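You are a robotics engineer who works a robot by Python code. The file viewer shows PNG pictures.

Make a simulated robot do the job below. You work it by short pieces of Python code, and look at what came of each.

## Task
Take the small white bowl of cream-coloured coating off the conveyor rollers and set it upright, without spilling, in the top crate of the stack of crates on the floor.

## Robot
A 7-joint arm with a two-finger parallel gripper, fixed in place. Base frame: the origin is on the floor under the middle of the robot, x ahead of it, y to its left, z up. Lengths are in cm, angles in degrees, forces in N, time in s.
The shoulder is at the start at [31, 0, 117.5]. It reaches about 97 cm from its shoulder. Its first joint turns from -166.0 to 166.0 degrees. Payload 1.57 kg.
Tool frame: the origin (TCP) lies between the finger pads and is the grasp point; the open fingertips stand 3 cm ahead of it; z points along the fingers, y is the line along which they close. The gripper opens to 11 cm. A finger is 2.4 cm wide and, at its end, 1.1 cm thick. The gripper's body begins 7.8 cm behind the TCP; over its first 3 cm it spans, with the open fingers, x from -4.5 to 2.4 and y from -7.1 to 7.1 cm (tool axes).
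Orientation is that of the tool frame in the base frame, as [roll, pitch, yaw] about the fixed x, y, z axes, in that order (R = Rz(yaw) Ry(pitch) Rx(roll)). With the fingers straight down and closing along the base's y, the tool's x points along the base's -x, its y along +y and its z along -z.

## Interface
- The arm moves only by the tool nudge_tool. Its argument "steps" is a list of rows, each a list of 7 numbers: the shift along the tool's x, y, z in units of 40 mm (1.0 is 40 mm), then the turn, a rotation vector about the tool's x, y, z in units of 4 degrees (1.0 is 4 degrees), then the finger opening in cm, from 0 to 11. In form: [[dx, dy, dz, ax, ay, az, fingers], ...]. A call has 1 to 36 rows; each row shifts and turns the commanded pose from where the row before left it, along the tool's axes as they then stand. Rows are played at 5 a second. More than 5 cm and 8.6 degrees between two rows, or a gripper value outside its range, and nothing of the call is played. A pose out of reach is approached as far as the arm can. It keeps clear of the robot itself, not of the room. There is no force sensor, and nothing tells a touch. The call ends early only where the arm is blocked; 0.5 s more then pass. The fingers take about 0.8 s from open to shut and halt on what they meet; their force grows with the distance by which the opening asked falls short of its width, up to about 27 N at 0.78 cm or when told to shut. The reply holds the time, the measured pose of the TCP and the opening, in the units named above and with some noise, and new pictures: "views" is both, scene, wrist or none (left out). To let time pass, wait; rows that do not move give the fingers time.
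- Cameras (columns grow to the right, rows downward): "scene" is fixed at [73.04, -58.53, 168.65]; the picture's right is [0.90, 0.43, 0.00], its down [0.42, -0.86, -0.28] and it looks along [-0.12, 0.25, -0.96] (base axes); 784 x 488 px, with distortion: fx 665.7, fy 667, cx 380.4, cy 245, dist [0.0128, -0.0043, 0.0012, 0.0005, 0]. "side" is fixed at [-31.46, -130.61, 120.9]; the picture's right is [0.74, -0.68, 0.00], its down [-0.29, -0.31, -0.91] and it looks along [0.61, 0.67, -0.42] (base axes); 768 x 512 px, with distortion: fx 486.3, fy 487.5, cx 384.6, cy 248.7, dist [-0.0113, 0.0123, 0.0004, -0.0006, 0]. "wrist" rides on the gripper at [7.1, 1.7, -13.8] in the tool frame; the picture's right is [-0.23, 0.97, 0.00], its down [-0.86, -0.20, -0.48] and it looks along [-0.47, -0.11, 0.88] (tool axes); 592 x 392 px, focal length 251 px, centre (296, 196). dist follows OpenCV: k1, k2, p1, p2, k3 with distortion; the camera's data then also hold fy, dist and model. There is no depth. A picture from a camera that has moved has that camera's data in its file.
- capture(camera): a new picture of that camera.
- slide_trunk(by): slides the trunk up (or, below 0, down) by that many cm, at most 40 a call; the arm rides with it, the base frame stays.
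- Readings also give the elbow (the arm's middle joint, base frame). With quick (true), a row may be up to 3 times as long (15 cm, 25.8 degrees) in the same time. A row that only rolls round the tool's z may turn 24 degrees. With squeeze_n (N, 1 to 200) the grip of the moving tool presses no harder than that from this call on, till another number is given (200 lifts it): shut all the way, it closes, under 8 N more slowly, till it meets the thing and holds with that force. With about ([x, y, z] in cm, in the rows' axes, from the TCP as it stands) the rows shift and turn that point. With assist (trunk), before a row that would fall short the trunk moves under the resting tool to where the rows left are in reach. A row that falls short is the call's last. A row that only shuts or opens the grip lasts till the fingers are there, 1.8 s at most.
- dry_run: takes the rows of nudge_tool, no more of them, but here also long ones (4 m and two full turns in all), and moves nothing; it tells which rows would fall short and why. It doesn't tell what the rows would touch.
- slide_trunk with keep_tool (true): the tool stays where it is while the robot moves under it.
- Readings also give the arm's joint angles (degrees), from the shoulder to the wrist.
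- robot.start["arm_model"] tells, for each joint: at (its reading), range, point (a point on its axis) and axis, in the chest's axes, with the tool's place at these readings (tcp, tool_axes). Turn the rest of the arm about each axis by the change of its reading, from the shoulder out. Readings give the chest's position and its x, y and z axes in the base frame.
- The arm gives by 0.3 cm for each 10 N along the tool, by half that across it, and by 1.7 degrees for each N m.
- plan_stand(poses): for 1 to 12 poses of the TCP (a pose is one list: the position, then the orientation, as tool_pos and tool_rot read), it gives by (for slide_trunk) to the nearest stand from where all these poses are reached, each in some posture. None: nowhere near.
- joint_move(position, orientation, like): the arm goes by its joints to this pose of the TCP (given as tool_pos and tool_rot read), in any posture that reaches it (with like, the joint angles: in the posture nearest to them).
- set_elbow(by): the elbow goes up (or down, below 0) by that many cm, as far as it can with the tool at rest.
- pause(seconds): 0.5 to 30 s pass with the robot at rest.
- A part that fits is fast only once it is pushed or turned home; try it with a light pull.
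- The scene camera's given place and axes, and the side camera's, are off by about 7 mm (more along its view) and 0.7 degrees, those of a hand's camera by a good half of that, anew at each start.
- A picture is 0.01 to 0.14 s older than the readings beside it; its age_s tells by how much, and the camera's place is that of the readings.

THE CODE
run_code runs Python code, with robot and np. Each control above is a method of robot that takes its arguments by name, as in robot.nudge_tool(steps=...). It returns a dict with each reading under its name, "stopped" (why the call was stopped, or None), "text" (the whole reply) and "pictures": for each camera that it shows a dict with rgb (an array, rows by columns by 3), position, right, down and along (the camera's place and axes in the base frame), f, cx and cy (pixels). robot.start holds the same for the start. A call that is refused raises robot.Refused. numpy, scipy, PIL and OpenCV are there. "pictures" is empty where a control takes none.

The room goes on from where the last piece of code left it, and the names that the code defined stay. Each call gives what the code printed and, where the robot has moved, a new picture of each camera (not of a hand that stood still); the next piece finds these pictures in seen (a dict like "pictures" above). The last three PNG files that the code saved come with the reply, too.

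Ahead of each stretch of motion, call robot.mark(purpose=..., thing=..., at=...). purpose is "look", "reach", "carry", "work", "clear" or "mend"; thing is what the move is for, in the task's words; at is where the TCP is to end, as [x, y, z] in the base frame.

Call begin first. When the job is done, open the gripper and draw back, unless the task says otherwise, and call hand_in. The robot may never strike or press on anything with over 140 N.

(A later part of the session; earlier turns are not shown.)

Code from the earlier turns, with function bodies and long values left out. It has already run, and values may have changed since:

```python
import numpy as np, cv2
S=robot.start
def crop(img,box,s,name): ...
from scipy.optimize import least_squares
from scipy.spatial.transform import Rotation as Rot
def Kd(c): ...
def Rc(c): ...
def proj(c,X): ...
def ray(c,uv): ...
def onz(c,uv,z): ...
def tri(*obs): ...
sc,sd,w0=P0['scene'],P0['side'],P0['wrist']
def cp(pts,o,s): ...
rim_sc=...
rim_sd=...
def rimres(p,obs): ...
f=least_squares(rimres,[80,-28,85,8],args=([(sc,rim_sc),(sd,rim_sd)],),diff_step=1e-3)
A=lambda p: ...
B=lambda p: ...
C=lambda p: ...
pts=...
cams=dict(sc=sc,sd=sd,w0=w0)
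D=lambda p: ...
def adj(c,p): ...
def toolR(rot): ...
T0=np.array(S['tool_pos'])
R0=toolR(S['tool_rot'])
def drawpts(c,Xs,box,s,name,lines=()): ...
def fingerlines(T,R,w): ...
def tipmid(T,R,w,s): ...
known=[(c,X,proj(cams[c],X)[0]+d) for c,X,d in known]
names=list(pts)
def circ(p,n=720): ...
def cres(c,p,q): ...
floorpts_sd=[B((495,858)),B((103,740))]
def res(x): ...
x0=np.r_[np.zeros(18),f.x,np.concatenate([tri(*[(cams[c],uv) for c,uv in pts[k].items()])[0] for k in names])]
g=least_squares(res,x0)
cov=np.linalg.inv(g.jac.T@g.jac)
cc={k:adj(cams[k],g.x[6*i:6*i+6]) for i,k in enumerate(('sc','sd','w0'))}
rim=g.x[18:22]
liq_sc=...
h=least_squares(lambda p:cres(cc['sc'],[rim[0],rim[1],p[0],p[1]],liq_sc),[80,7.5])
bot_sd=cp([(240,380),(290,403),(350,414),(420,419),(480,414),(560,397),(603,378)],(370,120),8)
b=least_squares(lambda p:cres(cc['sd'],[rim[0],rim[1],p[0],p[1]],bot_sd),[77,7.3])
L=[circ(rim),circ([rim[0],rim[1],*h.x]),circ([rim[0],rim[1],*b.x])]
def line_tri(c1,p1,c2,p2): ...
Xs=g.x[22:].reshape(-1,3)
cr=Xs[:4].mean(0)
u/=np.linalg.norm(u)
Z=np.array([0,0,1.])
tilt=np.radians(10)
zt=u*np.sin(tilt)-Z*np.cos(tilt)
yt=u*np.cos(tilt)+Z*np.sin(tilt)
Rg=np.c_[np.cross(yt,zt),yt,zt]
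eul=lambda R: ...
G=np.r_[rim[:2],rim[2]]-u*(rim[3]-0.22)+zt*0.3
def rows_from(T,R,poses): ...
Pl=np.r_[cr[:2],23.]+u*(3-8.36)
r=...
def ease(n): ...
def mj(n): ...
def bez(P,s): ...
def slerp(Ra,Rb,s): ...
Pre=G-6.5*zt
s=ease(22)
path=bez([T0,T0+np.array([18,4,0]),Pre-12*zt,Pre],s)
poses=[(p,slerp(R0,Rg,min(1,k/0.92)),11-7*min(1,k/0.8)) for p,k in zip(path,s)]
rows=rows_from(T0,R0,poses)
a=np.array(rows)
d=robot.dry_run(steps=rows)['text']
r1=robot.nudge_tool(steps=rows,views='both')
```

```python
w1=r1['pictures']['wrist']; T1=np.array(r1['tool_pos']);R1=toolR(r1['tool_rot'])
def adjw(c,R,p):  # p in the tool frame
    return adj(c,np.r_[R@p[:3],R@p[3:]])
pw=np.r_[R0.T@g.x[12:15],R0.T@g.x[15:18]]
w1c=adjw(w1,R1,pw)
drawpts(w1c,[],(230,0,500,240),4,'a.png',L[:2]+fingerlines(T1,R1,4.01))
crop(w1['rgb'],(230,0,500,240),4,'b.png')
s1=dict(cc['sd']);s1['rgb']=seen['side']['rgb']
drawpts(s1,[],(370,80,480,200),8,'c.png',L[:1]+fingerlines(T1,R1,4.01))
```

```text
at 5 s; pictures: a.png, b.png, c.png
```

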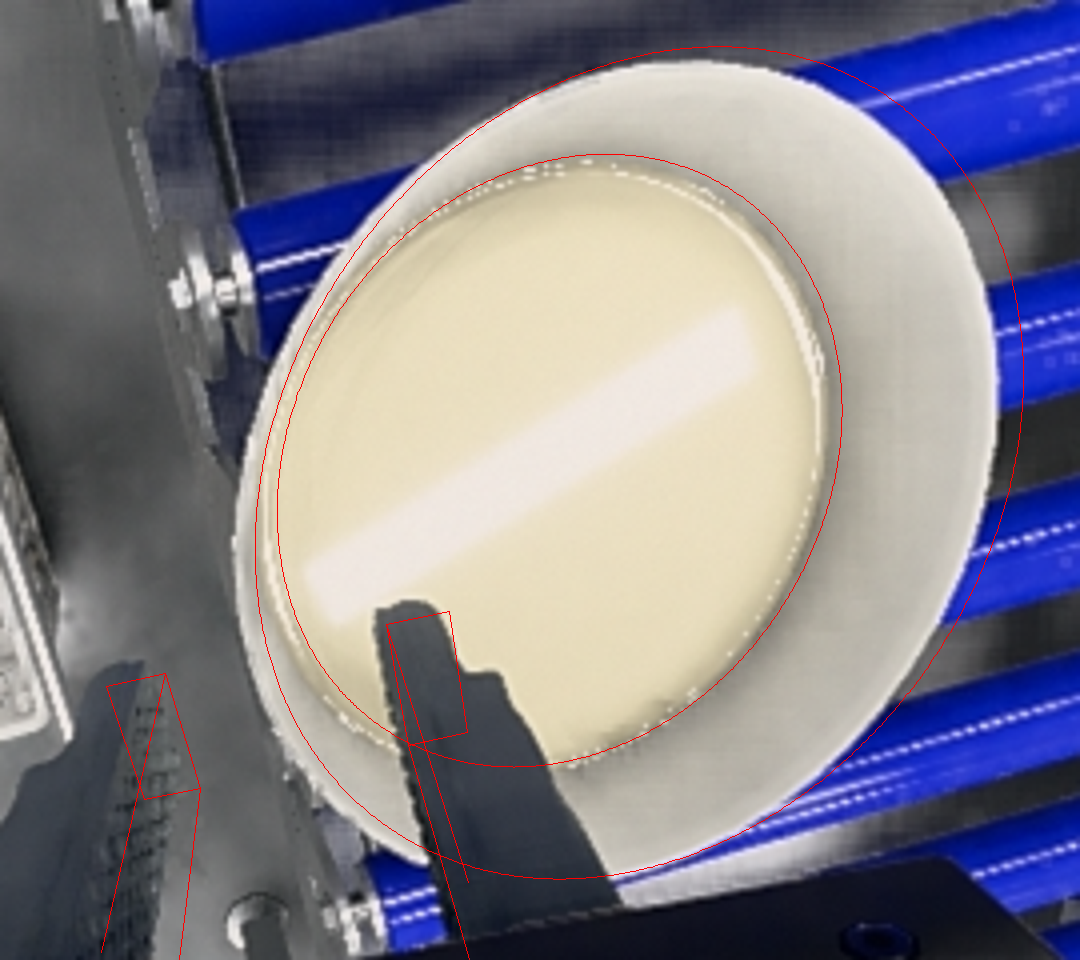

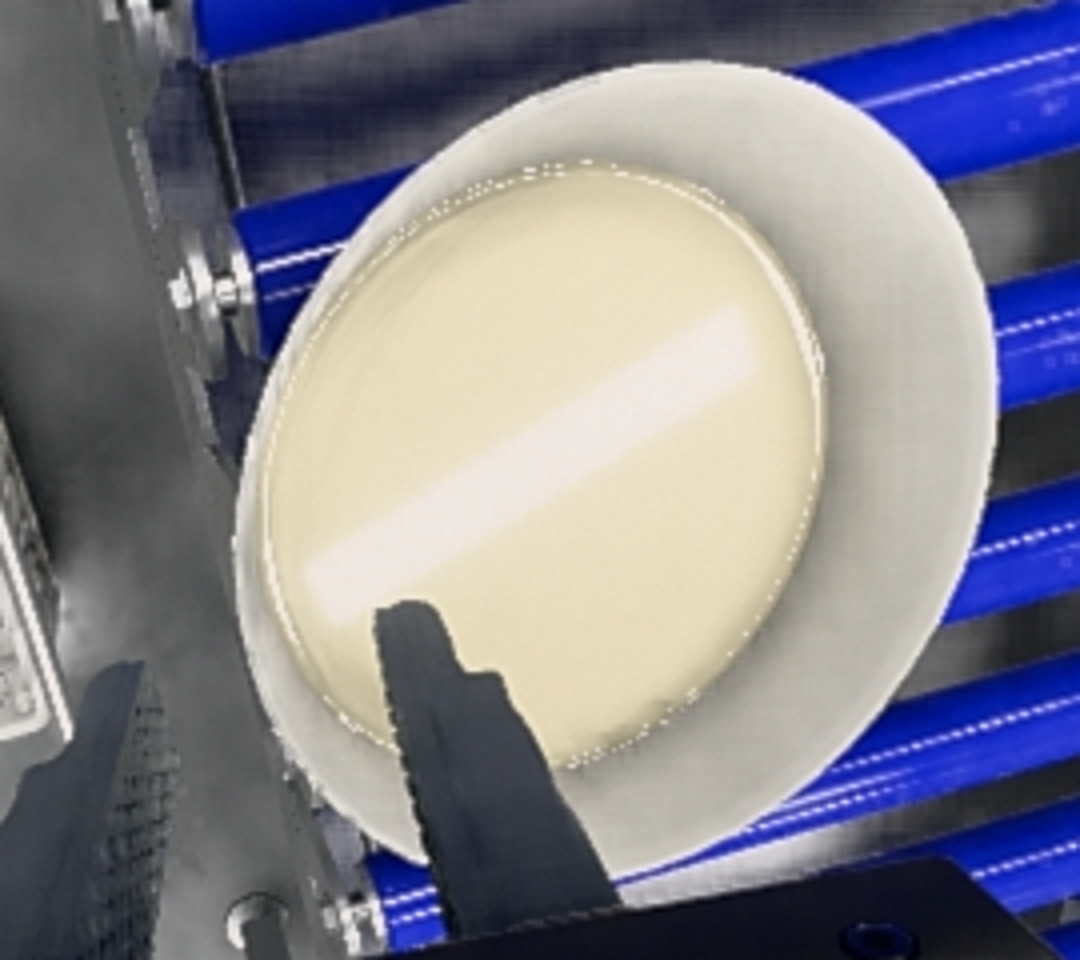

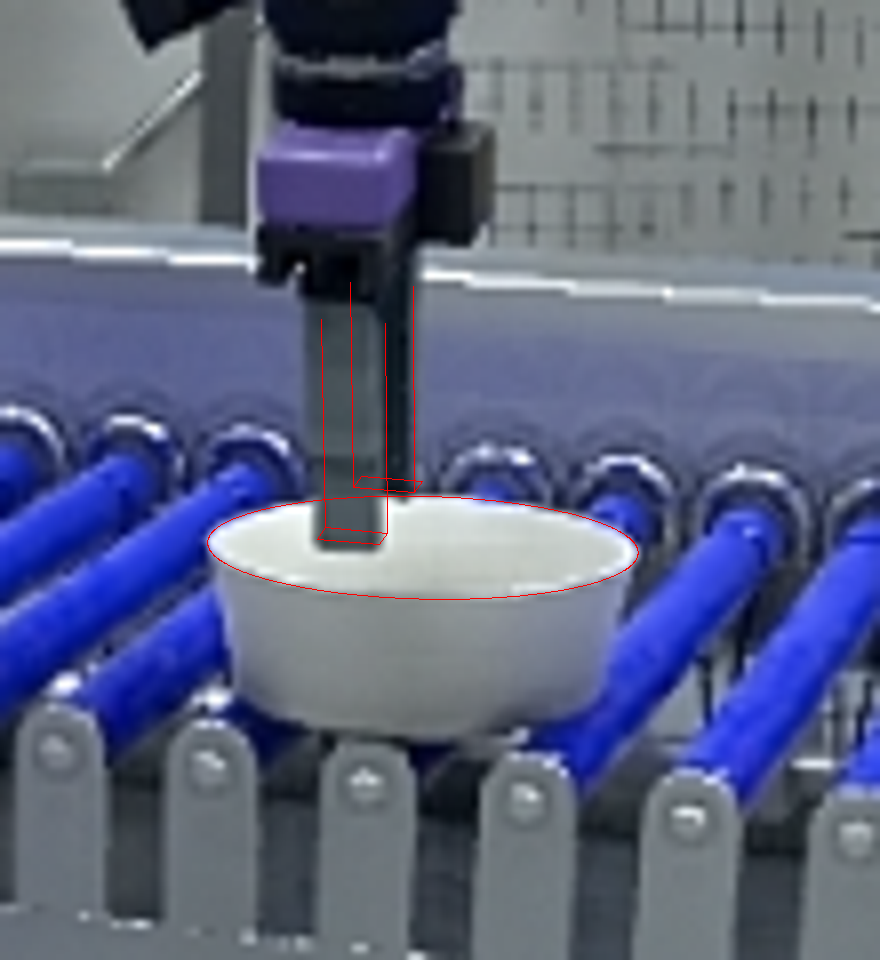

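```python
for w,T,R in ((w0,T0,R0),(w1,T1,R1)):
    print(R.T@(w['position']-T), (Rc(w)@R).round(3).tolist())
rr=[robot.capture(camera='wrist') for i in range(4)]
for r in rr:
    w=r['pictures']['wrist']; print(r.get('tool_pos'),r.get('tool_rot'),w['position'],w['along'])
crop(w1['rgb'],(30,60,260,230),4,'a.png')
crop(w1['rgb'],(220,135,380,255),6,'b.png')
crop(w0['rgb'],(180,125,420,225),4,'c.png')
```

```text
[  6.96691761   1.77216226 -13.89      ] [[-0.229, 0.974, -0.002], [-0.854, -0.201, -0.479], [-0.467, -0.108, 0.878]]
[  7.27919766   1.51658293 -13.70180125] [[-0.228, 0.974, -0.0], [-0.855, -0.201, -0.478], [-0.465, -0.109, 0.878]]
None None [ 70.4  -24.19 103.68] [ 0.2599 -0.3883 -0.8841]
None None [ 70.4  -24.19 103.68] [ 0.2599 -0.3883 -0.8841]
None None [ 70.4  -24.19 103.68] [ 0.2599 -0.3883 -0.8841]
None None [ 70.4  -24.19 103.68] [ 0.2599 -0.3883 -0.8841]
at 5 s; pictures: a.png, b.png, c.png
```

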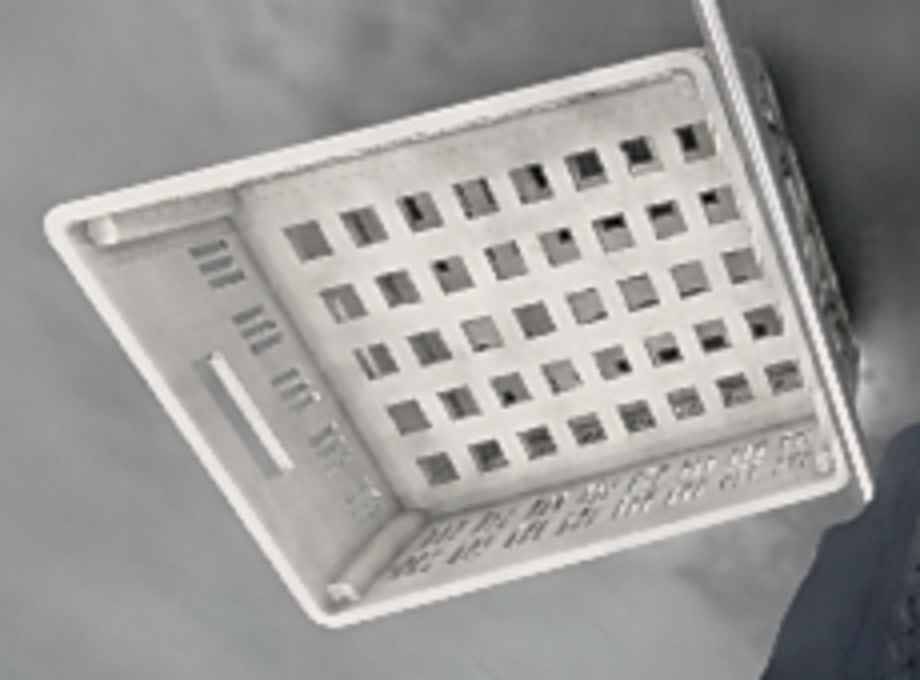

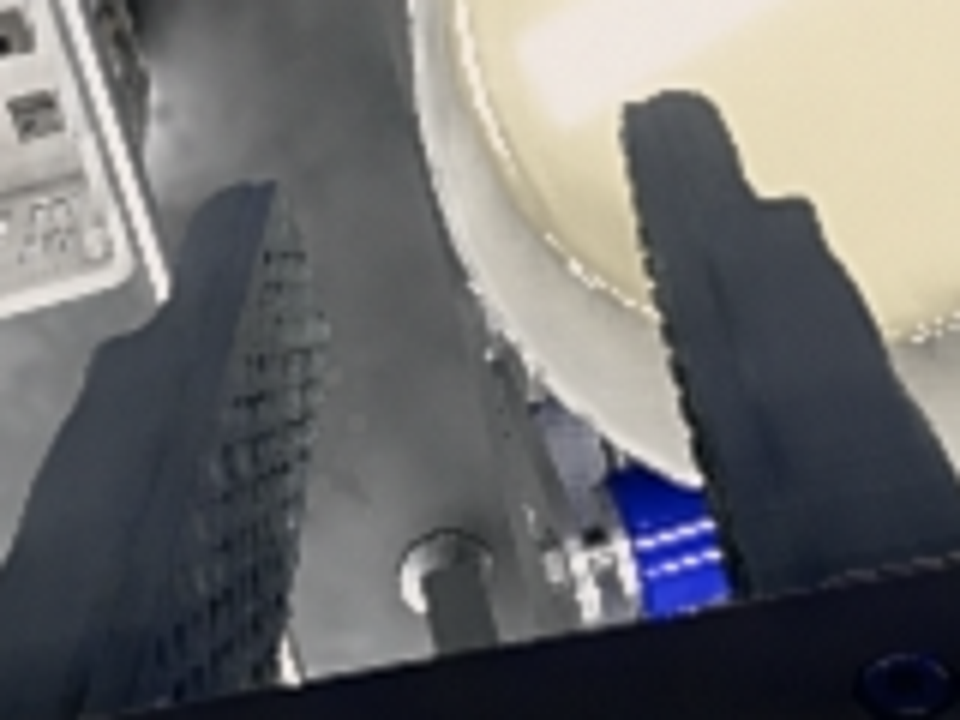

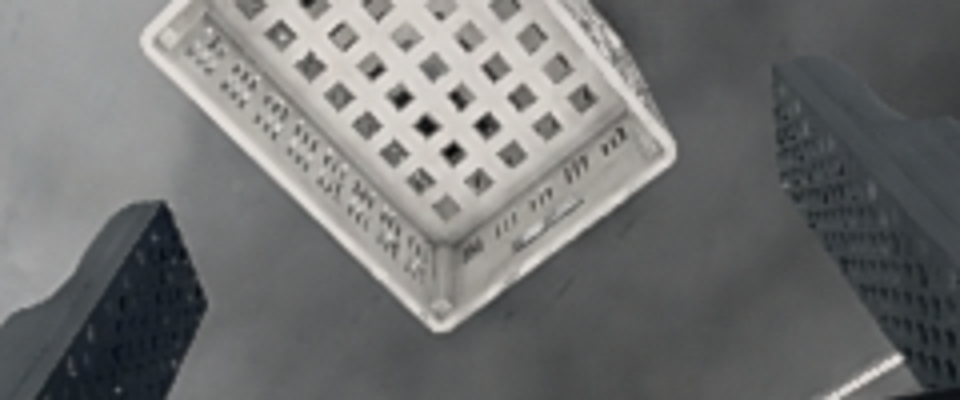

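```python
Mw=np.array([[-0.2285,0.9736,0],[-0.855,-0.2006,-0.4783],[-0.4657,-0.1093,0.8782]]);uu,_,vv=np.linalg.svd(Mw);Mw=uu@vv
ow=np.array([7.1,1.7,-13.8])
def toolpose(w):
    R=Rc(w).T@Mw; return np.array(w['position'])-R@ow,R
T0c,R0c=toolpose(w0);T1c,R1c=toolpose(w1);print(T0c,eul(R0c),T1c,eul(R1c))
E=lambda p:cp([p],(30,60),4)[0]
for k,q in dict(h00=(308,241),h04=(437,467),h70=(693,141),h74=(784,377),h73=(764,323),h72=(742,266),h40=(531,183),h42=(586,305),h52=(639,292),h43=(612,362),TL=(36,210),BL=(324,634)).items(): pts[k]['w1']=E(q)
rim_w=cp([(690,60),(600,73),(500,114),(420,166),(345,243),(290,335),(250,440),(234,540),(245,650),(285,755),(365,845),(680,860),(780,806),(880,713),(945,618),(985,510),(1000,395),(990,285),(945,188),(870,112),(790,73)],(230,0),4)
liq_w=cp([(587,161),(530,170),(470,192),(400,237),(340,298),(285,390),(264,500),(280,620),(345,718),(600,755),(692,694),(745,635),(795,550),(824,440),(823,355),(785,270),(712,192)],(230,0),4)
tipsw=[(0,[1.15,-5.515,3],cp([(163,201)],(180,125),4)[0]),(0,[-1.15,-5.515,3],cp([(208,303)],(180,125),4)[0]),(0,[1.15,5.515,3],cp([(771,66)],(180,125),4)[0]),(0,[-1.15,5.515,3],cp([(779,185)],(180,125),4)[0]),
 (1,[1.15,-2.005,3],cp([(276,181)],(220,135),6)[0]),(1,[1.15,2.005,3],cp([(622,103)],(220,135),6)[0])]
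kn=[(c,X-T0+T0c,uv) for c,X,uv in known if c!='w0']
kn.append(('sd',T1c+R1c@[0,-2-.9,3],cp([(348,549)],(370,80),8)[0]))
def camset(x): return dict(sc=adj(sc,x[:6]),sd=adj(sd,x[6:12]),w0=adjw(w0,R0c,x[12:18]),w1=adjw(w1,R1c,x[12:18]))
def res(x):
    cc=camset(x)
    r=[x[0:3]/.5,x[3:6]/.45,x[6:9]/.5,x[9:12]/.45,x[12:15]/.28,x[15:18]/.28]
    Xs=x[24:].reshape(-1,3)
    for k,X in zip(names,Xs):
        for c,uv in pts[k].items(): r.append((proj(cc[c],X)[0]-uv)/(0.8 if k[0]!='h' else .35))
    for c,X,uv in kn: r.append((proj(cc[c],X)[0]-uv)/(1. if c!='sd' else .6))
    for i,X,uv in tipsw: r.append((proj(cc['w%d'%i],(T0c,T1c)[i]+(R0c,R1c)[i]@X)[0]-uv)/1.)
    r.append((Xs[:4,2]-Xs[:4,2].mean())/.15); r.append((Xs[4:,2]-Xs[4:,2].mean())/.05)
    r+= [cres(cc['sc'],x[18:22],rim_sc)/.6,cres(cc['sd'],x[18:22],rim_sd)/.5,cres(cc['w1'],x[18:22],rim_w)/.7]
    lq=[x[18],x[19],x[22],x[23]]
    r+= [cres(cc['sc'],lq,liq_sc)/.9,cres(cc['w1'],lq,liq_w)/1.]
    return np.concatenate(r)
g2=least_squares(res,np.r_[g.x[:12],np.zeros(6),g.x[18:22],h.x,g.x[22:]])
print(g2.cost,len(g2.fun),g2.x[:18].reshape(3,6).round(2),g2.x[18:24]);print(dict(zip(names,g2.x[24:].reshape(-1,3).round(1).tolist())))
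print(np.sqrt(np.diag(np.linalg.inv(g2.jac.T@g2.jac)))[18:40].round(2))
cc=camset(g2.x);rim=g2.x[18:22];liq=np.r_[rim[:2],g2.x[22:24]];pw=g2.x[12:18]
b=least_squares(lambda p:cres(cc['sd'],[rim[0],rim[1],p[0],p[1]],bot_sd),[77,7.3]);print('bot',b.x,b.fun.round(1))
drawpts(cc['w1'],[],(230,0,500,240),4,'a.png',[circ(rim),circ(liq)]+fingerlines(T1c,R1c,4.01))
```

```text
[ 30.07500172 -40.15958536 106.26917569] [ 1.79918766e+02  9.32373368e-02 -1.79912757e+02] [ 74.39534407 -30.09260885  89.78984397] [ 1.70165799e+02 -2.07912608e-02  1.18602629e+02]
47.94231080738557 235 [[-0.93  0.26 -0.51 -0.57  0.01 -0.3 ]
 [ 0.35  0.45 -0.17 -0.32 -0.2  -0.25]
 [ 0.06 -0.12 -0.15  0.07 -0.07 -0.12]] [ 82.29312281 -25.98908366  84.02726299   8.49063362  79.9946338
   7.29166154]
{'TL': [25.0, -45.4, 33.6], 'TR': [60.1, -26.7, 33.7], 'BR': [74.1, -52.9, 33.7], 'BL': [38.9, -72.1, 33.5], 'h00': [32.0, -48.1, 18.1], 'h04': [41.0, -64.9, 18.1], 'h70': [58.2, -34.1, 18.2], 'h74': [67.3, -51.1, 18.1], 'h73': [65.0, -46.8, 18.1], 'h72': [62.7, -42.6, 18.1], 'h40': [47.0, -40.1, 18.1], 'h42': [51.5, -48.5, 18.2], 'h52': [55.2, -46.6, 18.1], 'h43': [53.7, -52.7, 18.2]}
[0.06 0.04 0.1  0.03 0.13 0.03 0.14 0.15 0.26 0.16 0.17 0.27 0.15 0.14
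 0.27 0.12 0.14 0.26 0.12 0.13 0.27 0.1 ]
bot [78.34227539  7.53558375] [ 0.2  0.3  0.2  0.2 -0.2 -0.7  0. ]
at 5 s; pictures: a.png
```

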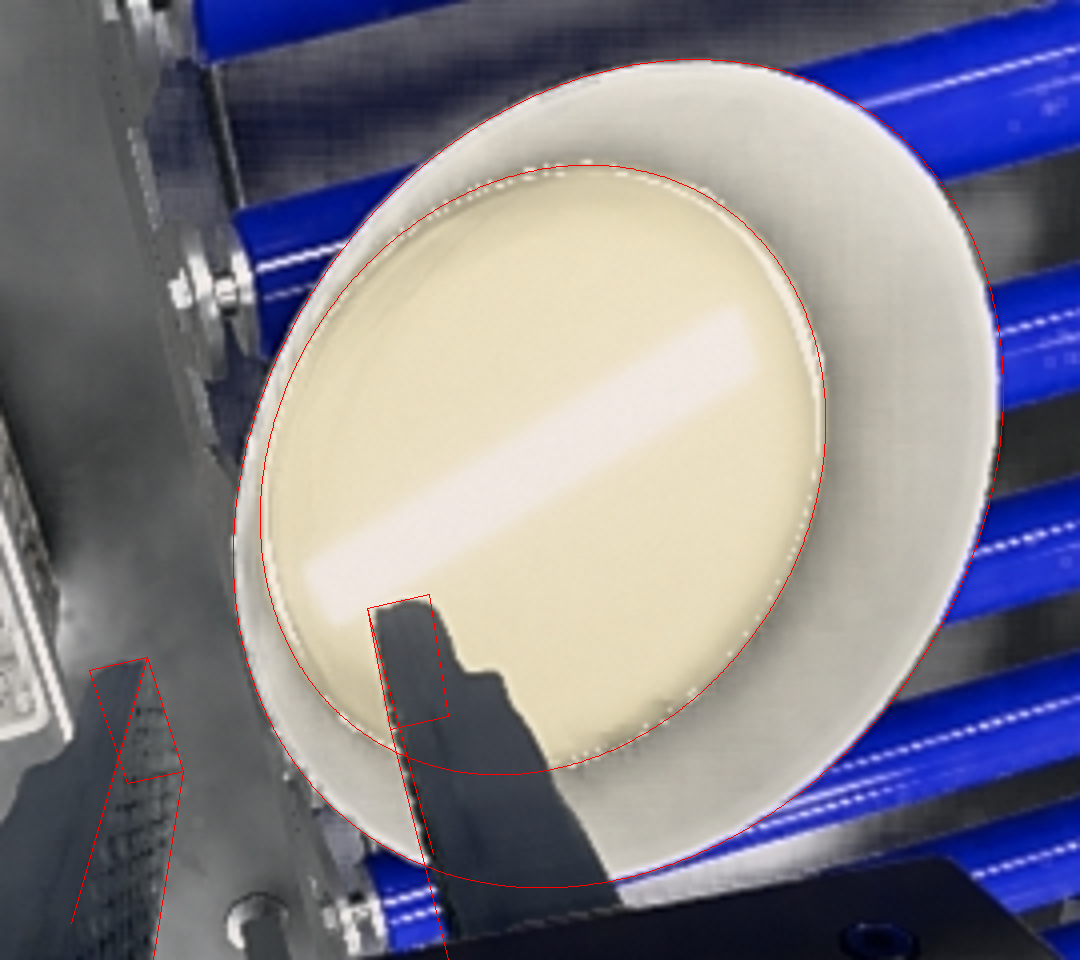

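```python
G=np.r_[rim[:3]]-u*8.22+zt*0.3
print(G)
s=mj(8); path=bez([T1c,G-4*zt,G],s)
poses=[(p,slerp(R1c,Rg,k),4-1.5*k) for p,k in zip(path,s)]
poses+=[(G,Rg,1.6),(G,Rg,0.9),(G,Rg,0.0)]
rows=rows_from(T1c,R1c,poses)
robot.mark(purpose='reach',thing='small white bowl of coating',at=[float(x) for x in G])
r2=robot.nudge_tool(steps=rows,views='both');print(r2['text'])
w2=r2['pictures']['wrist'];T2,R2=toolpose(w2);print(T2,eul(R2))
drawpts(adjw(w2,R2,pw),[],(230,0,592,280),3,'a.png',[circ(rim),circ(liq)])
```

```text
[ 75.10747505 -29.87252896  83.73182067]
t: 8.2
tool_pos: [75.14, -29.94, 83.98]
tool_rot: [169.6, 0.0, 118.1]
width: 0.51
joint angles: [-7.6, 86.2, 101.8, 99.6, 104.8, 84.5, 147.6]
elbow: [69.23, 1.49, 114.81]
joints allow a turn about the tool's z of: [20.0, -330.0]
trunk travel left (down, up): [-35.0, 26.0]
chest position: [31.1, -0.04, 117.94]
chest axes: [[1.0, 0.0, -0.0007], [0.0, 1.0, 0.0001], [0.0007, -0.0001, 1.0]]
[ 75.10752347 -29.89576707  84.07215344] [1.69645383e+02 1.04453130e-01 1.18086226e+02]
at 8 s; pictures: scene, wrist, side, a.png
```

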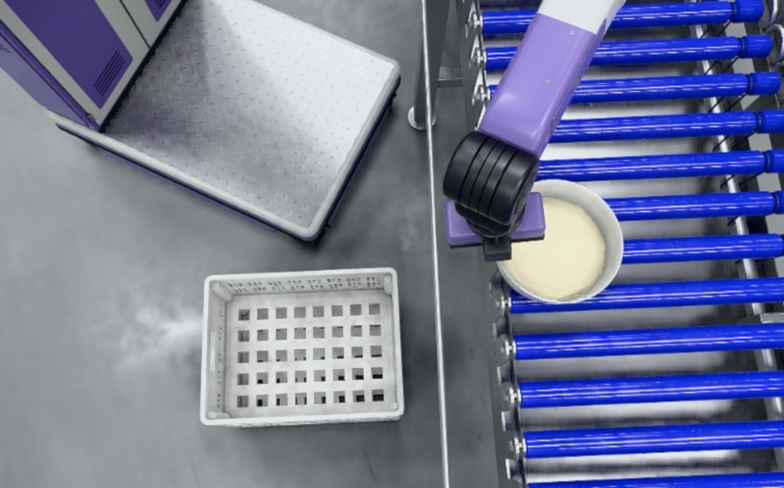

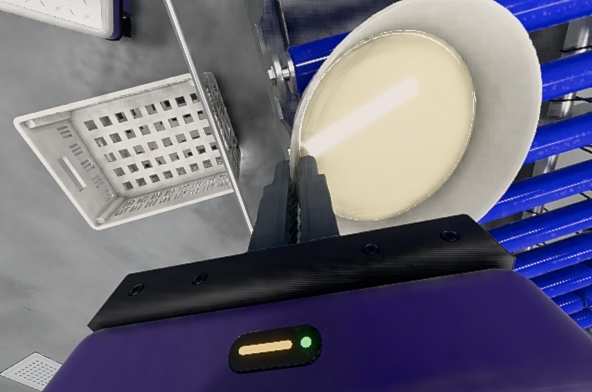

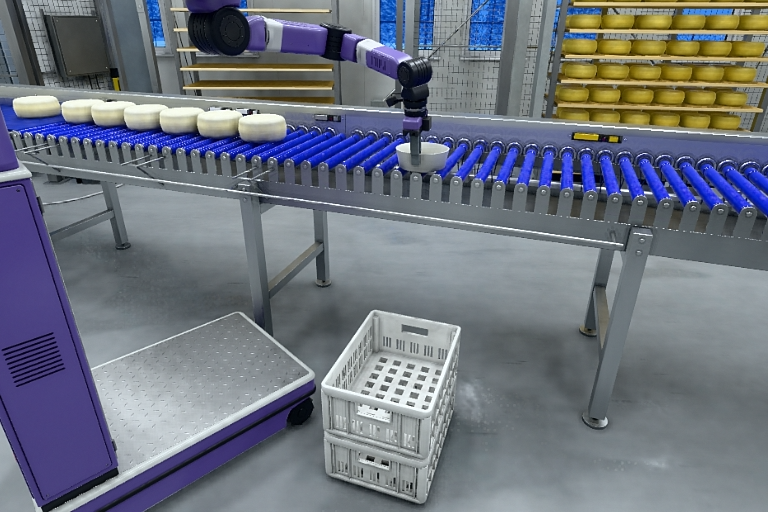

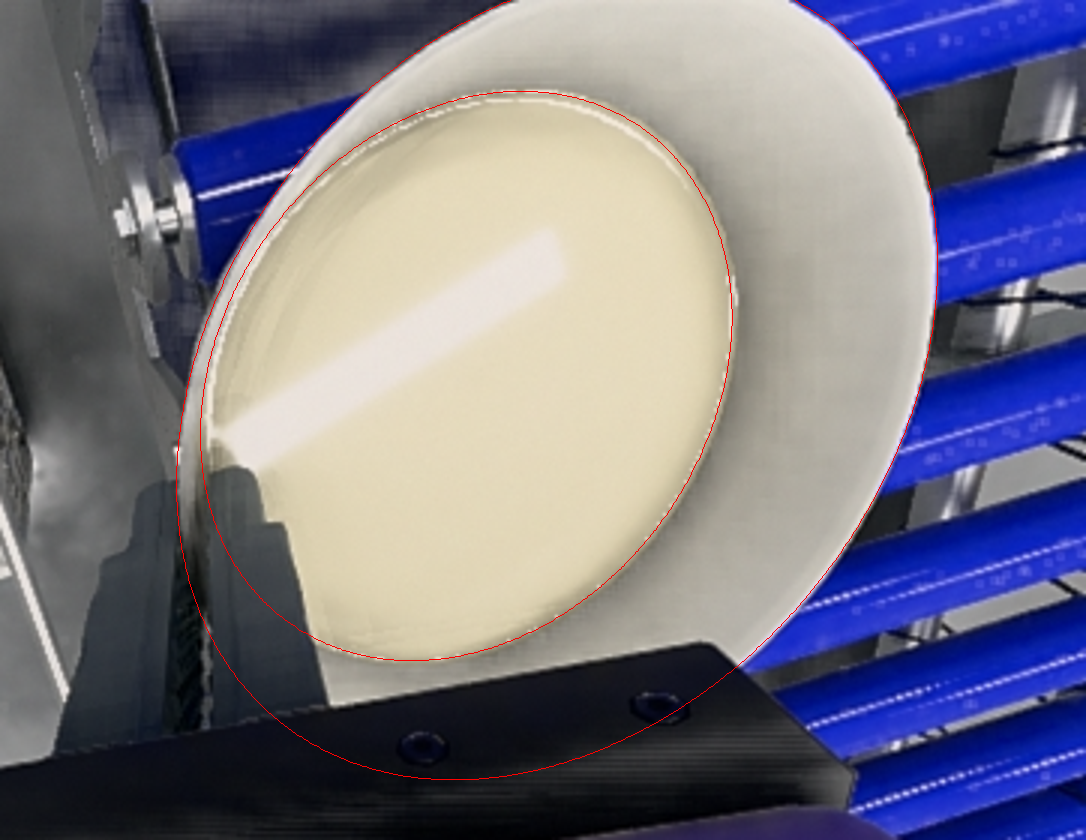

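```python
Up=T2+5*Z
s=mj(8); poses=[(T2+5*Z*k,R2,0) for k in s]
robot.mark(purpose='carry',thing='small white bowl of coating',at=[float(x) for x in Up])
r3=robot.nudge_tool(steps=rows_from(T2,R2,poses),views='both');print(r3['text'])
w3=r3['pictures']['wrist'];T3,R3=toolpose(w3);print(T3,eul(R3))
held=lambda X,T,R:((X-T2)@R2)@R.T+T
drawpts(adjw(w3,R3,pw),[],(230,0,592,280),3,'a.png',[held(circ(rim),T3,R3),held(circ(liq),T3,R3)])
s3=dict(cc['sd']);s3['rgb']=robot.capture(camera='side')['pictures']['side']['rgb']
drawpts(s3,[],(370,80,480,200),8,'b.png',[held(circ(rim),T3,R3),held(circ([*rim[:2],*b.x]),T3,R3)])
```

```text
t: 10.0
tool_pos: [75.21, -29.72, 88.91]
tool_rot: [170.0, 0.0, 118.1]
width: 0.51
joint angles: [-8.4, 90.3, 98.0, 101.1, 99.8, 87.3, 148.3]
elbow: [69.27, 1.59, 117.69]
joints allow a turn about the tool's z of: [20.0, -330.0]
trunk travel left (down, up): [-35.6, 25.4]
chest position: [31.1, -0.04, 117.93]
chest axes: [[1.0, 0.0, -0.0008], [0.0, 1.0, 0.0002], [0.0008, -0.0002, 1.0]]
[ 75.08834799 -29.90409926  88.99125412] [ 1.70070111e+02 -1.87577434e-02  1.18141066e+02]
at 10 s; pictures: scene, wrist, side, a.png, b.png
```

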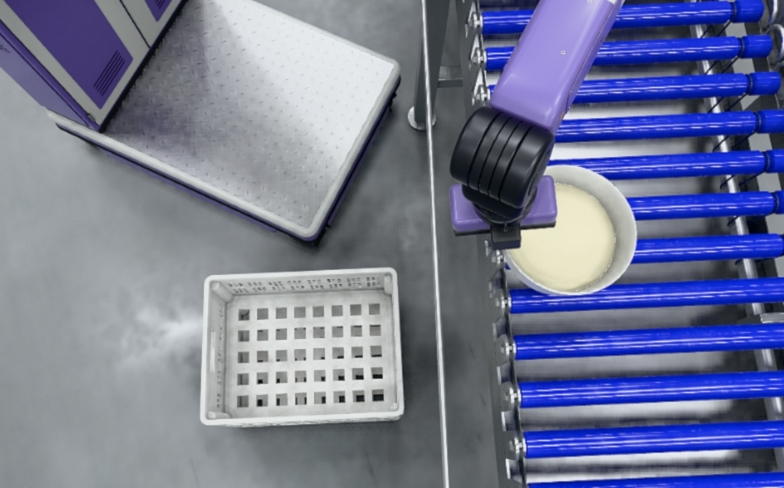

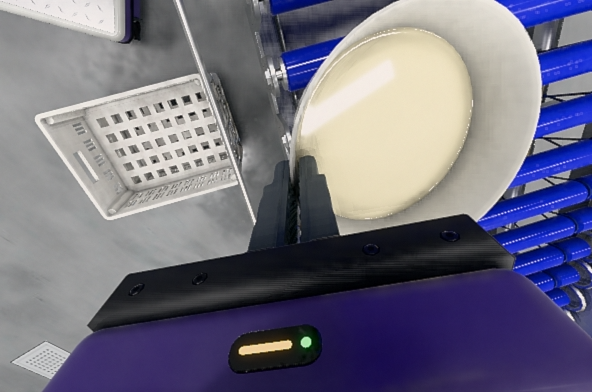

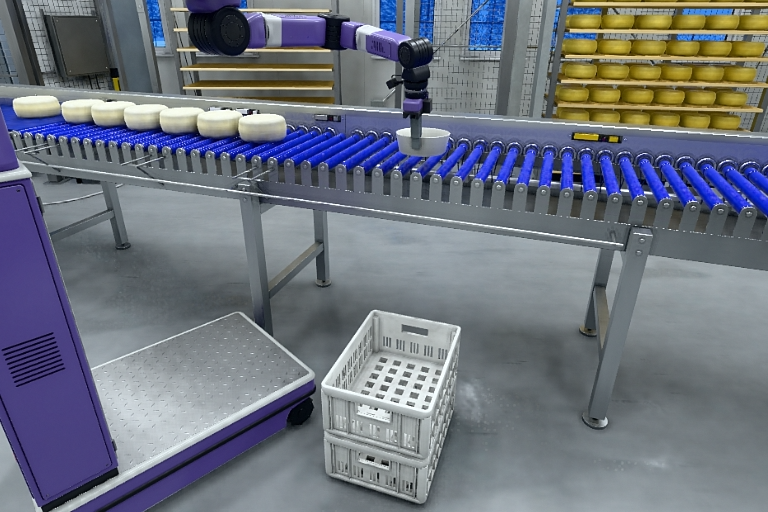

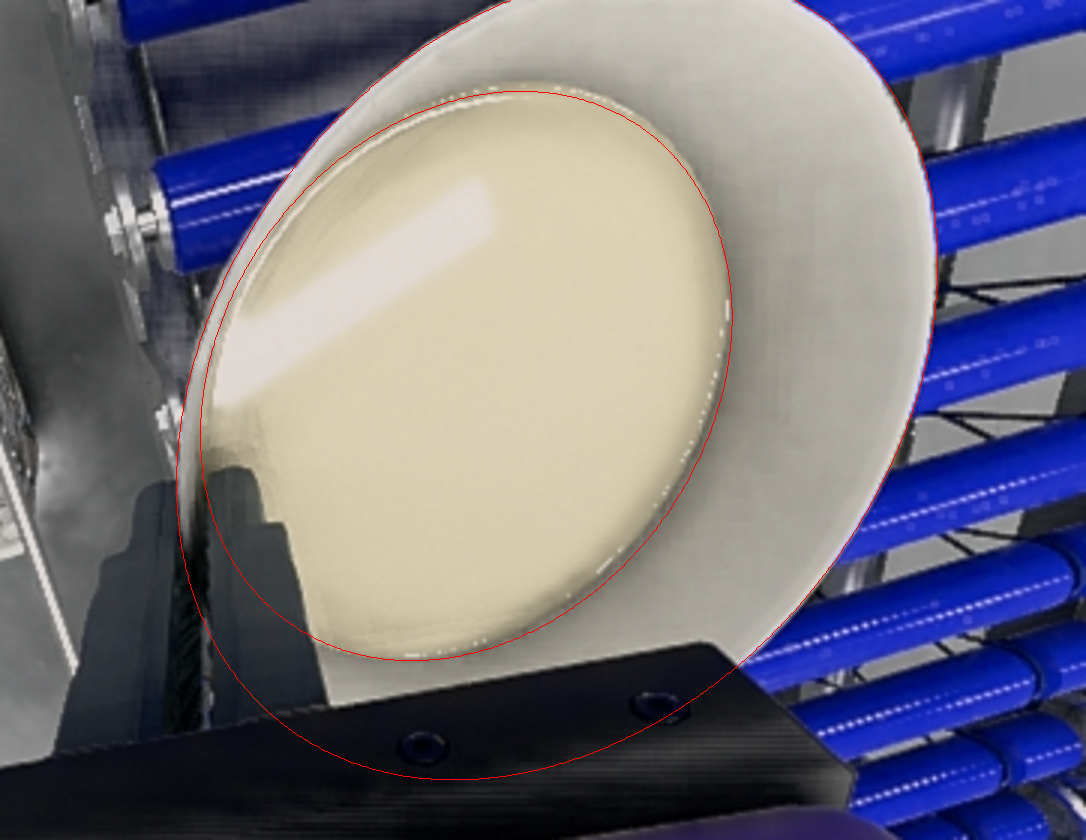

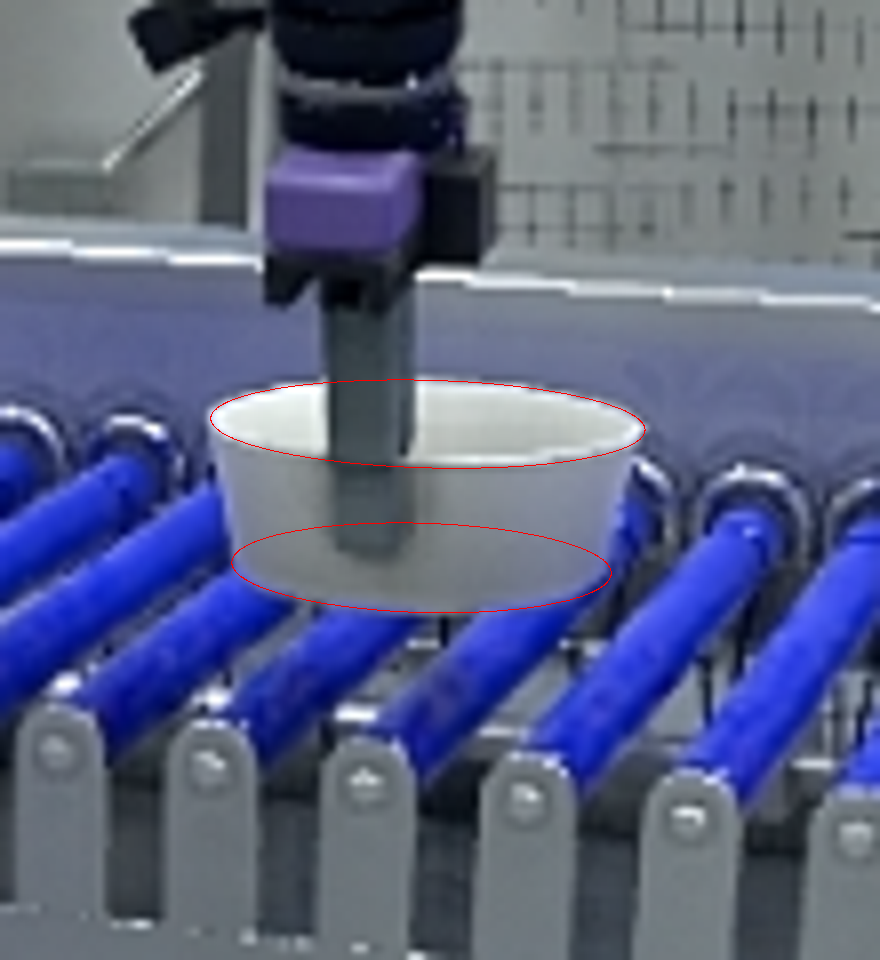

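```python
def blue(img):
    f=img.astype(float); return f[...,2]-0.5*(f[...,0]+f[...,1])
def edge(img,x,y,up,hw=5):
    y=int(round(y)); bl=blue(img)[y-hw:y+hw+1,x-1:x+2].mean(1)
    if not up: bl=bl[::-1]
    th=0.5*(bl[:2].mean()+bl[-3:].max()); i=np.argmax(bl>th); t=i-1+(th-bl[i-1])/(bl[i]-bl[i-1])
    return (x,y-hw+t) if up else (x,y+hw-t)
sc3=dict(cc['sc']);sc3['rgb']=seen['scene']['rgb'];w3c=adjw(w3,R3,pw);w1c=cc['w1']
ob=[(sc3,[edge(sc3['rgb'],x,285-(x-612)*6/172,True) for x in range(630,740,20)]+[edge(sc3['rgb'],x,313-(x-513)*10/271,False) for x in range(525,740,30)]),
    (w3c,[edge(w3['rgb'],x,53-(x-283)*.272,True) for x in range(290,335,10)]+[edge(w3['rgb'],x,90.5-(x-290.5)*.265,False) for x in (294,298,540,555,570,585)])]
def rres(p):
    d=np.array([np.cos(p[0]),np.sin(p[0]),0]);n=np.array([-d[1],d[0],0]);o=np.r_[rim[:2],p[2]]+n*p[1];out=[]
    for c,q in ob:
        vv=ray(c,q);m=np.cross(vv,d);m/=np.linalg.norm(m,axis=1)[:,None];out.append(abs(m@(o-c['position']))-p[3])
    return np.concatenate(out)
rf=least_squares(rres,[.47,-7,76.5,1.6]);print(np.degrees(rf.x[0]),rf.x[1:],'top',rf.x[2]+rf.x[3],rf.fun.round(2))
am=S['arm_model']
def fk(q,chest):
    M=np.eye(4);P=[]
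    for i in range(7):
        p=np.array(am['point'][i]);P.append((M@np.r_[p,1])[:3]+chest)
        R=Rot.from_rotvec(np.array(am['axis'][i])/np.linalg.norm(am['axis'][i])*np.radians(q[i]-am['at'][i])).as_matrix()
        A_=np.eye(4);A_[:3,:3]=R;A_[:3,3]=p-R@p;M=M@A_
    return (M@np.r_[am['tcp'],1])[:3]+chest,M[:3,:3]@np.array(am['tool_axes']).T,np.array(P)
ch=np.array(r3['chest position']);q=np.array(r3['joint angles']);print(fk(q,ch)[0],fk(q,ch)[2][3])
Xs=g2.x[24:].reshape(-1,3);cr=Xs[:4].mean(0);zf=Xs[4:,2].mean()
off=T2-np.r_[rim[:2],T2[2]]
Pl=np.r_[cr[:2],zf+T2[2]-b.x[0]]+2.5*u+off;print(cr,zf,Pl)
Ab=np.r_[Pl[:2],Pl[2]+35+4]
s=mj(30);path=bez([T3,T3+(np.r_[Pl[:2],T3[2]]-T3)*0.75,np.r_[Pl[:2],T3[2]-3],Ab],s)
for i,p in enumerate(path):
    def e(dq):
        T,R,_=fk(q+dq,ch);return np.r_[T-p,Rot.from_matrix(R@R3.T).as_rotvec(degrees=True),dq*.003]
    q=q+least_squares(e,np.zeros(7)).x
    if i%3==2: P=fk(q,ch)[2];print(i,p.round(1),'bowl far edge u',round((p-off)@u+8.5,1),'bottom z',round(p[2]-5.75,1),q.round(0),'elbow',P[3].round(0),round(P[3]@u,1))
poses=[(p,R3,0) for p in path];rowsC=rows_from(T3,R3,poses);print(np.linalg.norm(np.array(rowsC)[:,:3],axis=1).max()*4)
print(robot.dry_run(steps=rowsC+rows_from(Ab,R3,[(Ab-5*Z,R3,0)]))['text'])
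```

```text
22.349222749999125 [ 5.2022274  33.04584986  3.49472494] top 36.54057480418602 [-1.73 -1.34 -0.95 -0.52 -0.13  0.28  1.82  1.22  0.63 -0.01 -0.6  -1.19
 -1.81 -2.34  0.64  0.96  1.21  1.49  1.75  1.23  1.08 -1.14 -0.64 -0.17
  0.26]
[ 75.2563835  -29.77670038  89.06471023] [ 69.34766163   1.88283692 117.70634685]
[ 49.53459081 -49.27031661  33.63054158] 18.14971315636111 [ 44.54834592 -51.98837055  23.87959121]
2 [ 74.7 -30.2  89. ] bowl far edge u 68.1 bottom z 83.2 [ -8.  90.  98. 101. 100.  87. 147.] elbow [ 69.   2. 118.] 61.7
5 [ 72.5 -31.8  89. ] bowl far edge u 65.4 bottom z 83.2 [ -6.  90.  98. 103. 100.  88. 144.] elbow [ 69.  -0. 118.] 61.0
8 [ 67.9 -35.1  88.9] bowl far edge u 59.7 bottom z 83.1 [ -0.  90.  98. 105. 100.  90. 136.] elbow [ 69.  -4. 117.] 59.1
11 [ 61.1 -40.   88.2] bowl far edge u 51.4 bottom z 82.5 [  9.  88.  98. 105. 100.  91. 127.] elbow [ 68. -10. 116.] 55.1
14 [ 53.3 -45.7  85.9] bowl far edge u 41.9 bottom z 80.2 [ 22.  86.  98. 101. 101.  91. 118.] elbow [ 65. -18. 115.] 48.7
17 [ 47.2 -50.   79.6] bowl far edge u 34.4 bottom z 73.9 [ 33.  80. 101.  92. 105.  88. 114.] elbow [ 61. -23. 111.] 42.1
20 [ 45.1 -51.6  71.7] bowl far edge u 31.8 bottom z 66.0 [ 38.  73. 105.  83. 110.  83. 115.] elbow [ 57. -25. 106.] 38.3
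23 [ 44.6 -52.   66. ] bowl far edge u 31.2 bottom z 60.3 [ 41.  69. 107.  76. 112.  78. 117.] elbow [ 55. -26. 103.] 36.1
26 [ 44.5 -52.   63.3] bowl far edge u 31.2 bottom z 57.6 [ 43.  66. 108.  72. 113.  75. 118.] elbow [ 54. -26. 102.] 35.1
29 [ 44.5 -52.   62.9] bowl far edge u 31.2 bottom z 57.1 [ 43.  66. 108.  71. 114.  75. 119.] elbow [ 54. -26. 101.] 34.9
3.390398198496847
every row is in reach
at 10 s; pictures: scene, wrist, side
```

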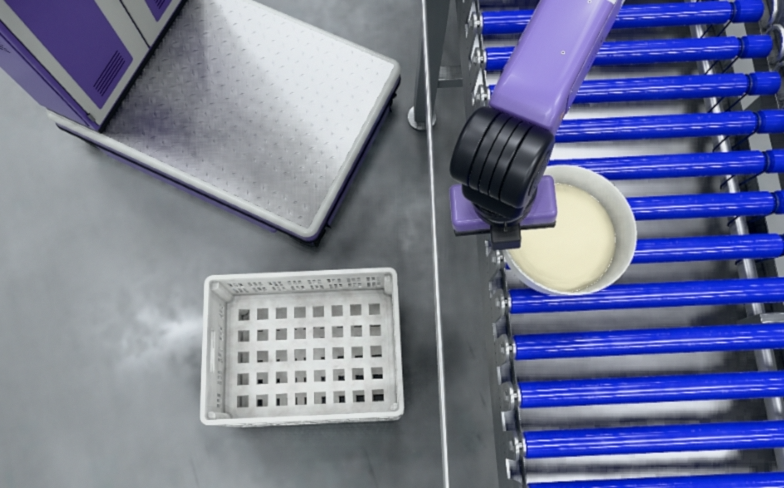

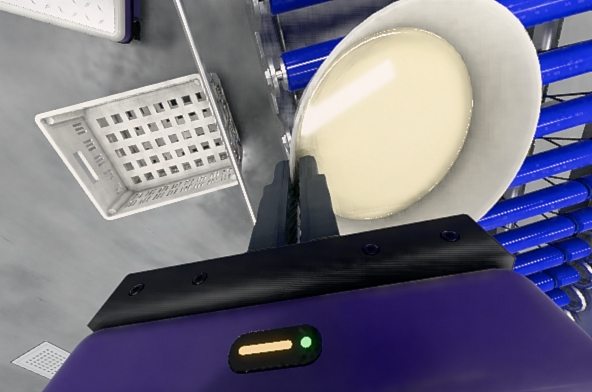

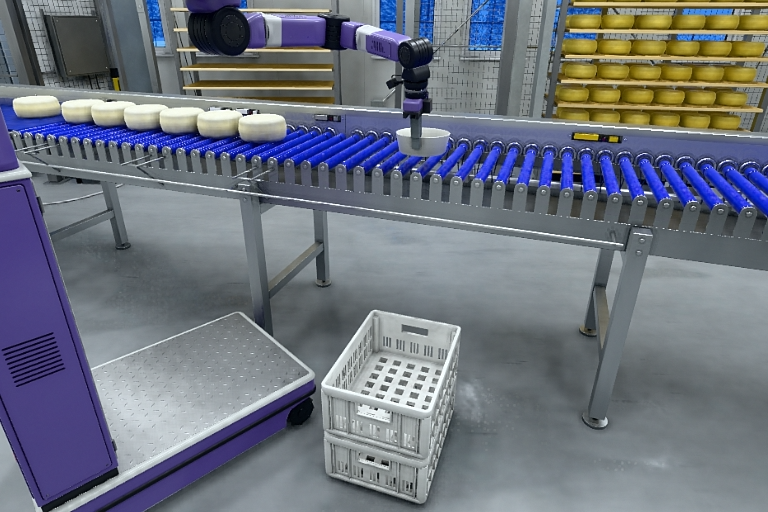

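```python
print(proj(sc3,onz(w3c,[(290,70)],76.7)))
ob[0]=(sc3,[edge(sc3['rgb'],x,157.5-(x-620)*.04,True) for x in range(620,730,20)]+[edge(sc3['rgb'],x,178-(x-630)*.04,False) for x in range(640,730,20)])
rf=least_squares(rres,[.47,8,76.5,1.6]);print(np.degrees(rf.x[0]),rf.x[1:],'top',rf.x[2]+rf.x[3],rf.fun.round(2))
Pl=np.r_[cr[:2],Pl[2]]+2.0*u+off
Ab=np.r_[Pl[:2],60.]
s=mj(30);path=bez([T3,T3+(np.r_[Pl[:2],T3[2]]-T3)*0.8,np.r_[Pl[:2],T3[2]-1],Ab],s)
print([(round((p-off)@u+8.5),round(p[2]-5.75,1)) for p in path[8:20]])
rowsC=rows_from(T3,R3,[(p,R3,0) for p in path])
d=robot.dry_run(steps=rowsC+rows_from(Ab,R3,[(Ab-4.5*Z,R3,0)]))['text'];print(d)
assert 'every row is in reach' in d
robot.mark(purpose='carry',thing='small white bowl of coating',at=[float(x) for x in Ab])
r4=robot.nudge_tool(steps=rowsC,views='both');print(r4['text'])
w4=r4['pictures']['wrist'];T4,R4=toolpose(w4);print(T4,eul(R4),np.array(r4['elbow'])@u)
dz=Pl[2]-T4[2]
drawpts(adjw(w4,R4,pw),Xs,(0,0,592,392),2,'a.png',[held(circ(rim),T4,R4),held(circ(liq),T4,R4),held(circ(rim),T4+dz*Z,R4),Xs[[0,1,2,3,0]]])
```

```text
[[504.49335301 213.14728441]]
23.471967322666124 [ 7.64745826 91.955238    1.26183064] top 93.21706863613716 [-0.48 -0.28 -0.1   0.09  0.3   0.44  0.53  0.34  0.14 -0.03 -0.24 -0.43
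 -0.47 -0.5  -0.54 -0.57  0.96  0.94  0.07  0.   -0.06 -0.11]
[(59, np.float64(83.2)), (56, np.float64(83.1)), (53, np.float64(82.9)), (50, np.float64(82.7)), (47, np.float64(82.2)), (43, np.float64(81.5)), (40, np.float64(80.2)), (37, np.float64(78.2)), (35, np.float64(75.6)), (33, np.float64(72.5)), (32, np.float64(69.4)), (31, np.float64(66.5))]
every row is in reach
t: 17.1
tool_pos: [44.27, -52.12, 59.65]
tool_rot: [169.9, -0.1, 118.1]
width: 0.51
joint angles: [45.5, 63.7, 108.9, 65.2, 113.9, 71.9, 120.3]
elbow: [52.19, -26.4, 99.51]
joints allow a turn about the tool's z of: [50.0, -310.0]
trunk travel left (down, up): [-35.6, 25.4]
chest position: [31.02, -0.11, 117.99]
chest axes: [[1.0, 0.0, -0.0005], [0.0, 1.0, 0.0009], [0.0005, -0.0009, 1.0]]
[ 44.17815198 -52.15997239  59.78669122] [ 1.70015614e+02 -1.42079903e-01  1.18163084e+02] 33.361796213206965
at 17 s; pictures: scene, wrist, side, a.png
```

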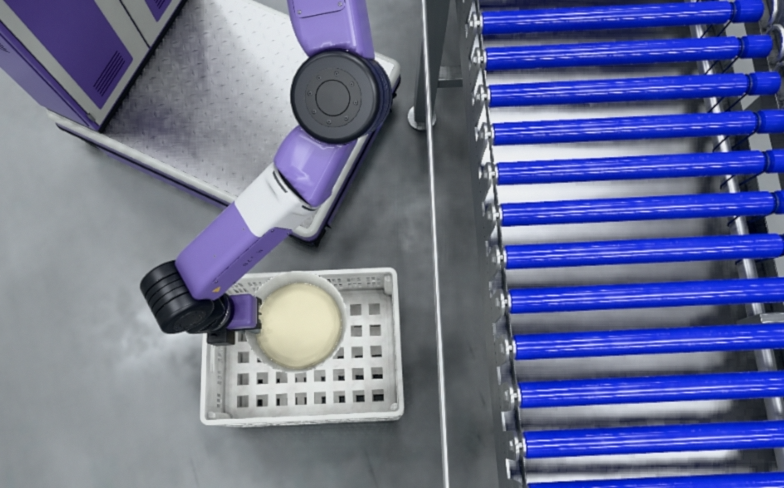

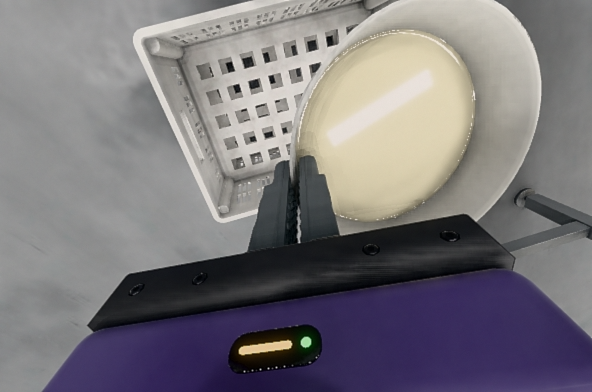

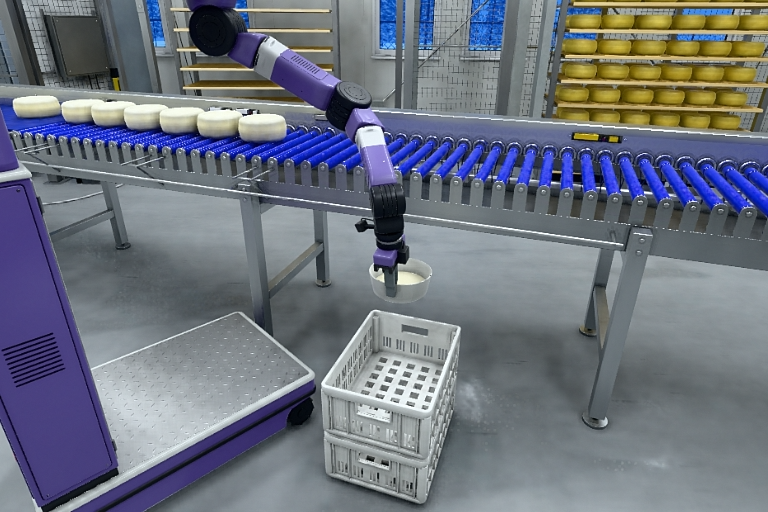

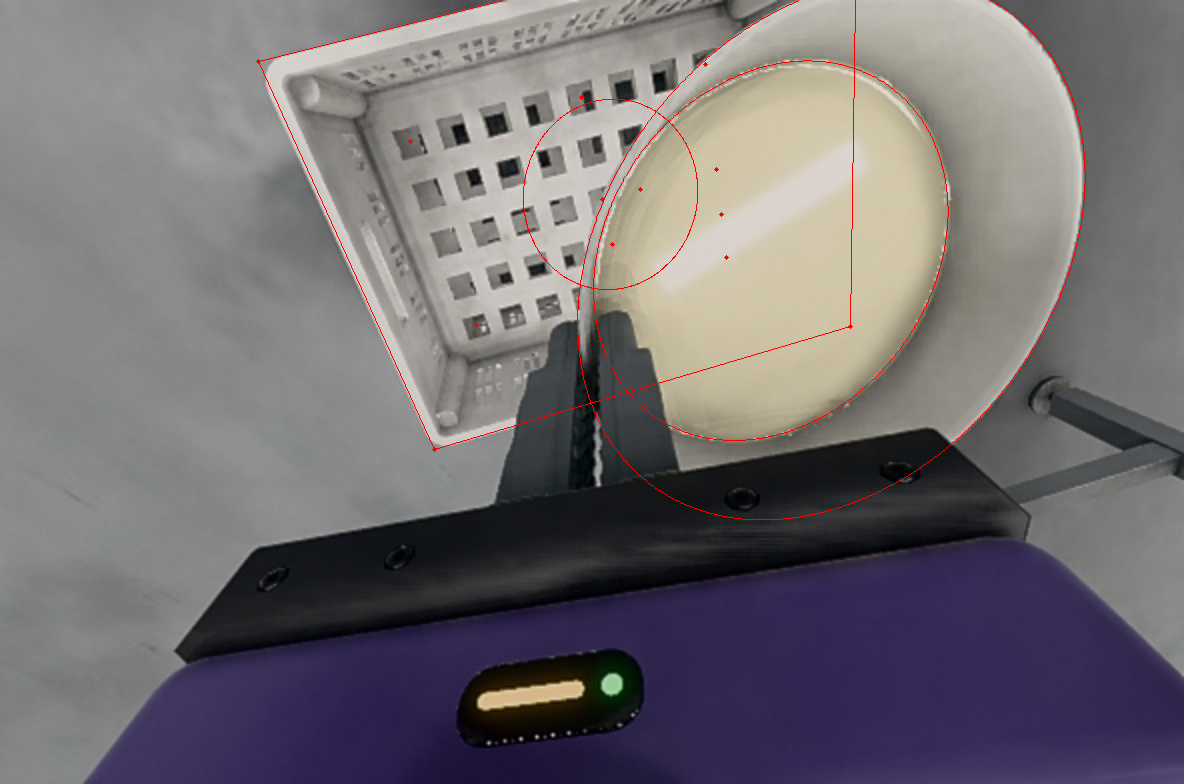

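```python
sc4=dict(cc['sc']);sc4['rgb']=seen['scene']['rgb']
ob[0]=(sc4,[edge(sc4['rgb'],x,198-(x-610)*.04,True) for x in range(520,730,20)]+[edge(sc4['rgb'],x,221-(x-620)*.045,False) for x in range(520,730,20)])
rf=least_squares(rres,[.47,3,76.5,1.6]);print(np.degrees(rf.x[0]),rf.x[1:],'top',rf.x[2]+rf.x[3],rf.fun.round(2))
robot.mark(purpose='carry',thing='small white bowl of coating',at=[float(x) for x in T4-32*Z])
r5=robot.slide_trunk(by=-32);print(r5['text'])
w5=robot.capture(camera='wrist')['pictures']['wrist'];T5,R5=toolpose(w5);print(T5,eul(R5))
drawpts(adjw(w5,R5,pw),Xs,(0,0,592,392),2,'a.png',[held(circ(rim),T5,R5),held(circ(liq),T5,R5),Xs[[0,1,2,3,0]]])
```

```text
24.74620730136954 [ 5.48068859 80.76863097  1.48284425] top 82.25147521717825 [-0.77 -0.61 -0.42 -0.24 -0.08  0.07  0.24  0.39  0.54  0.73  0.85  0.85
  0.72  0.56  0.44  0.27  0.12 -0.06 -0.2  -0.33 -0.48 -0.63  0.46  0.53
  0.57  0.63  0.68 -0.61 -0.65 -1.03 -0.93 -0.84 -0.76]
t: 21.4
tool_pos: [44.17, -52.14, 27.76]
tool_rot: [169.9, -0.1, 118.1]
width: 0.51
joint angles: [45.4, 63.4, 108.2, 65.3, 114.4, 72.4, 120.4]
elbow: [51.92, -26.42, 67.94]
trunk travel left (down, up): [-3.6, 57.4]
chest position: [31.09, -0.16, 85.94]
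chest axes: [[1.0, 0.0, -0.0005], [0.0, 1.0, 0.0009], [0.0005, -0.0009, 1.0]]
[ 44.16487696 -52.19169515  27.82497891] [ 1.70087432e+02 -6.77547249e-02  1.18197589e+02]
at 21 s; pictures: scene, wrist, side, a.png
```

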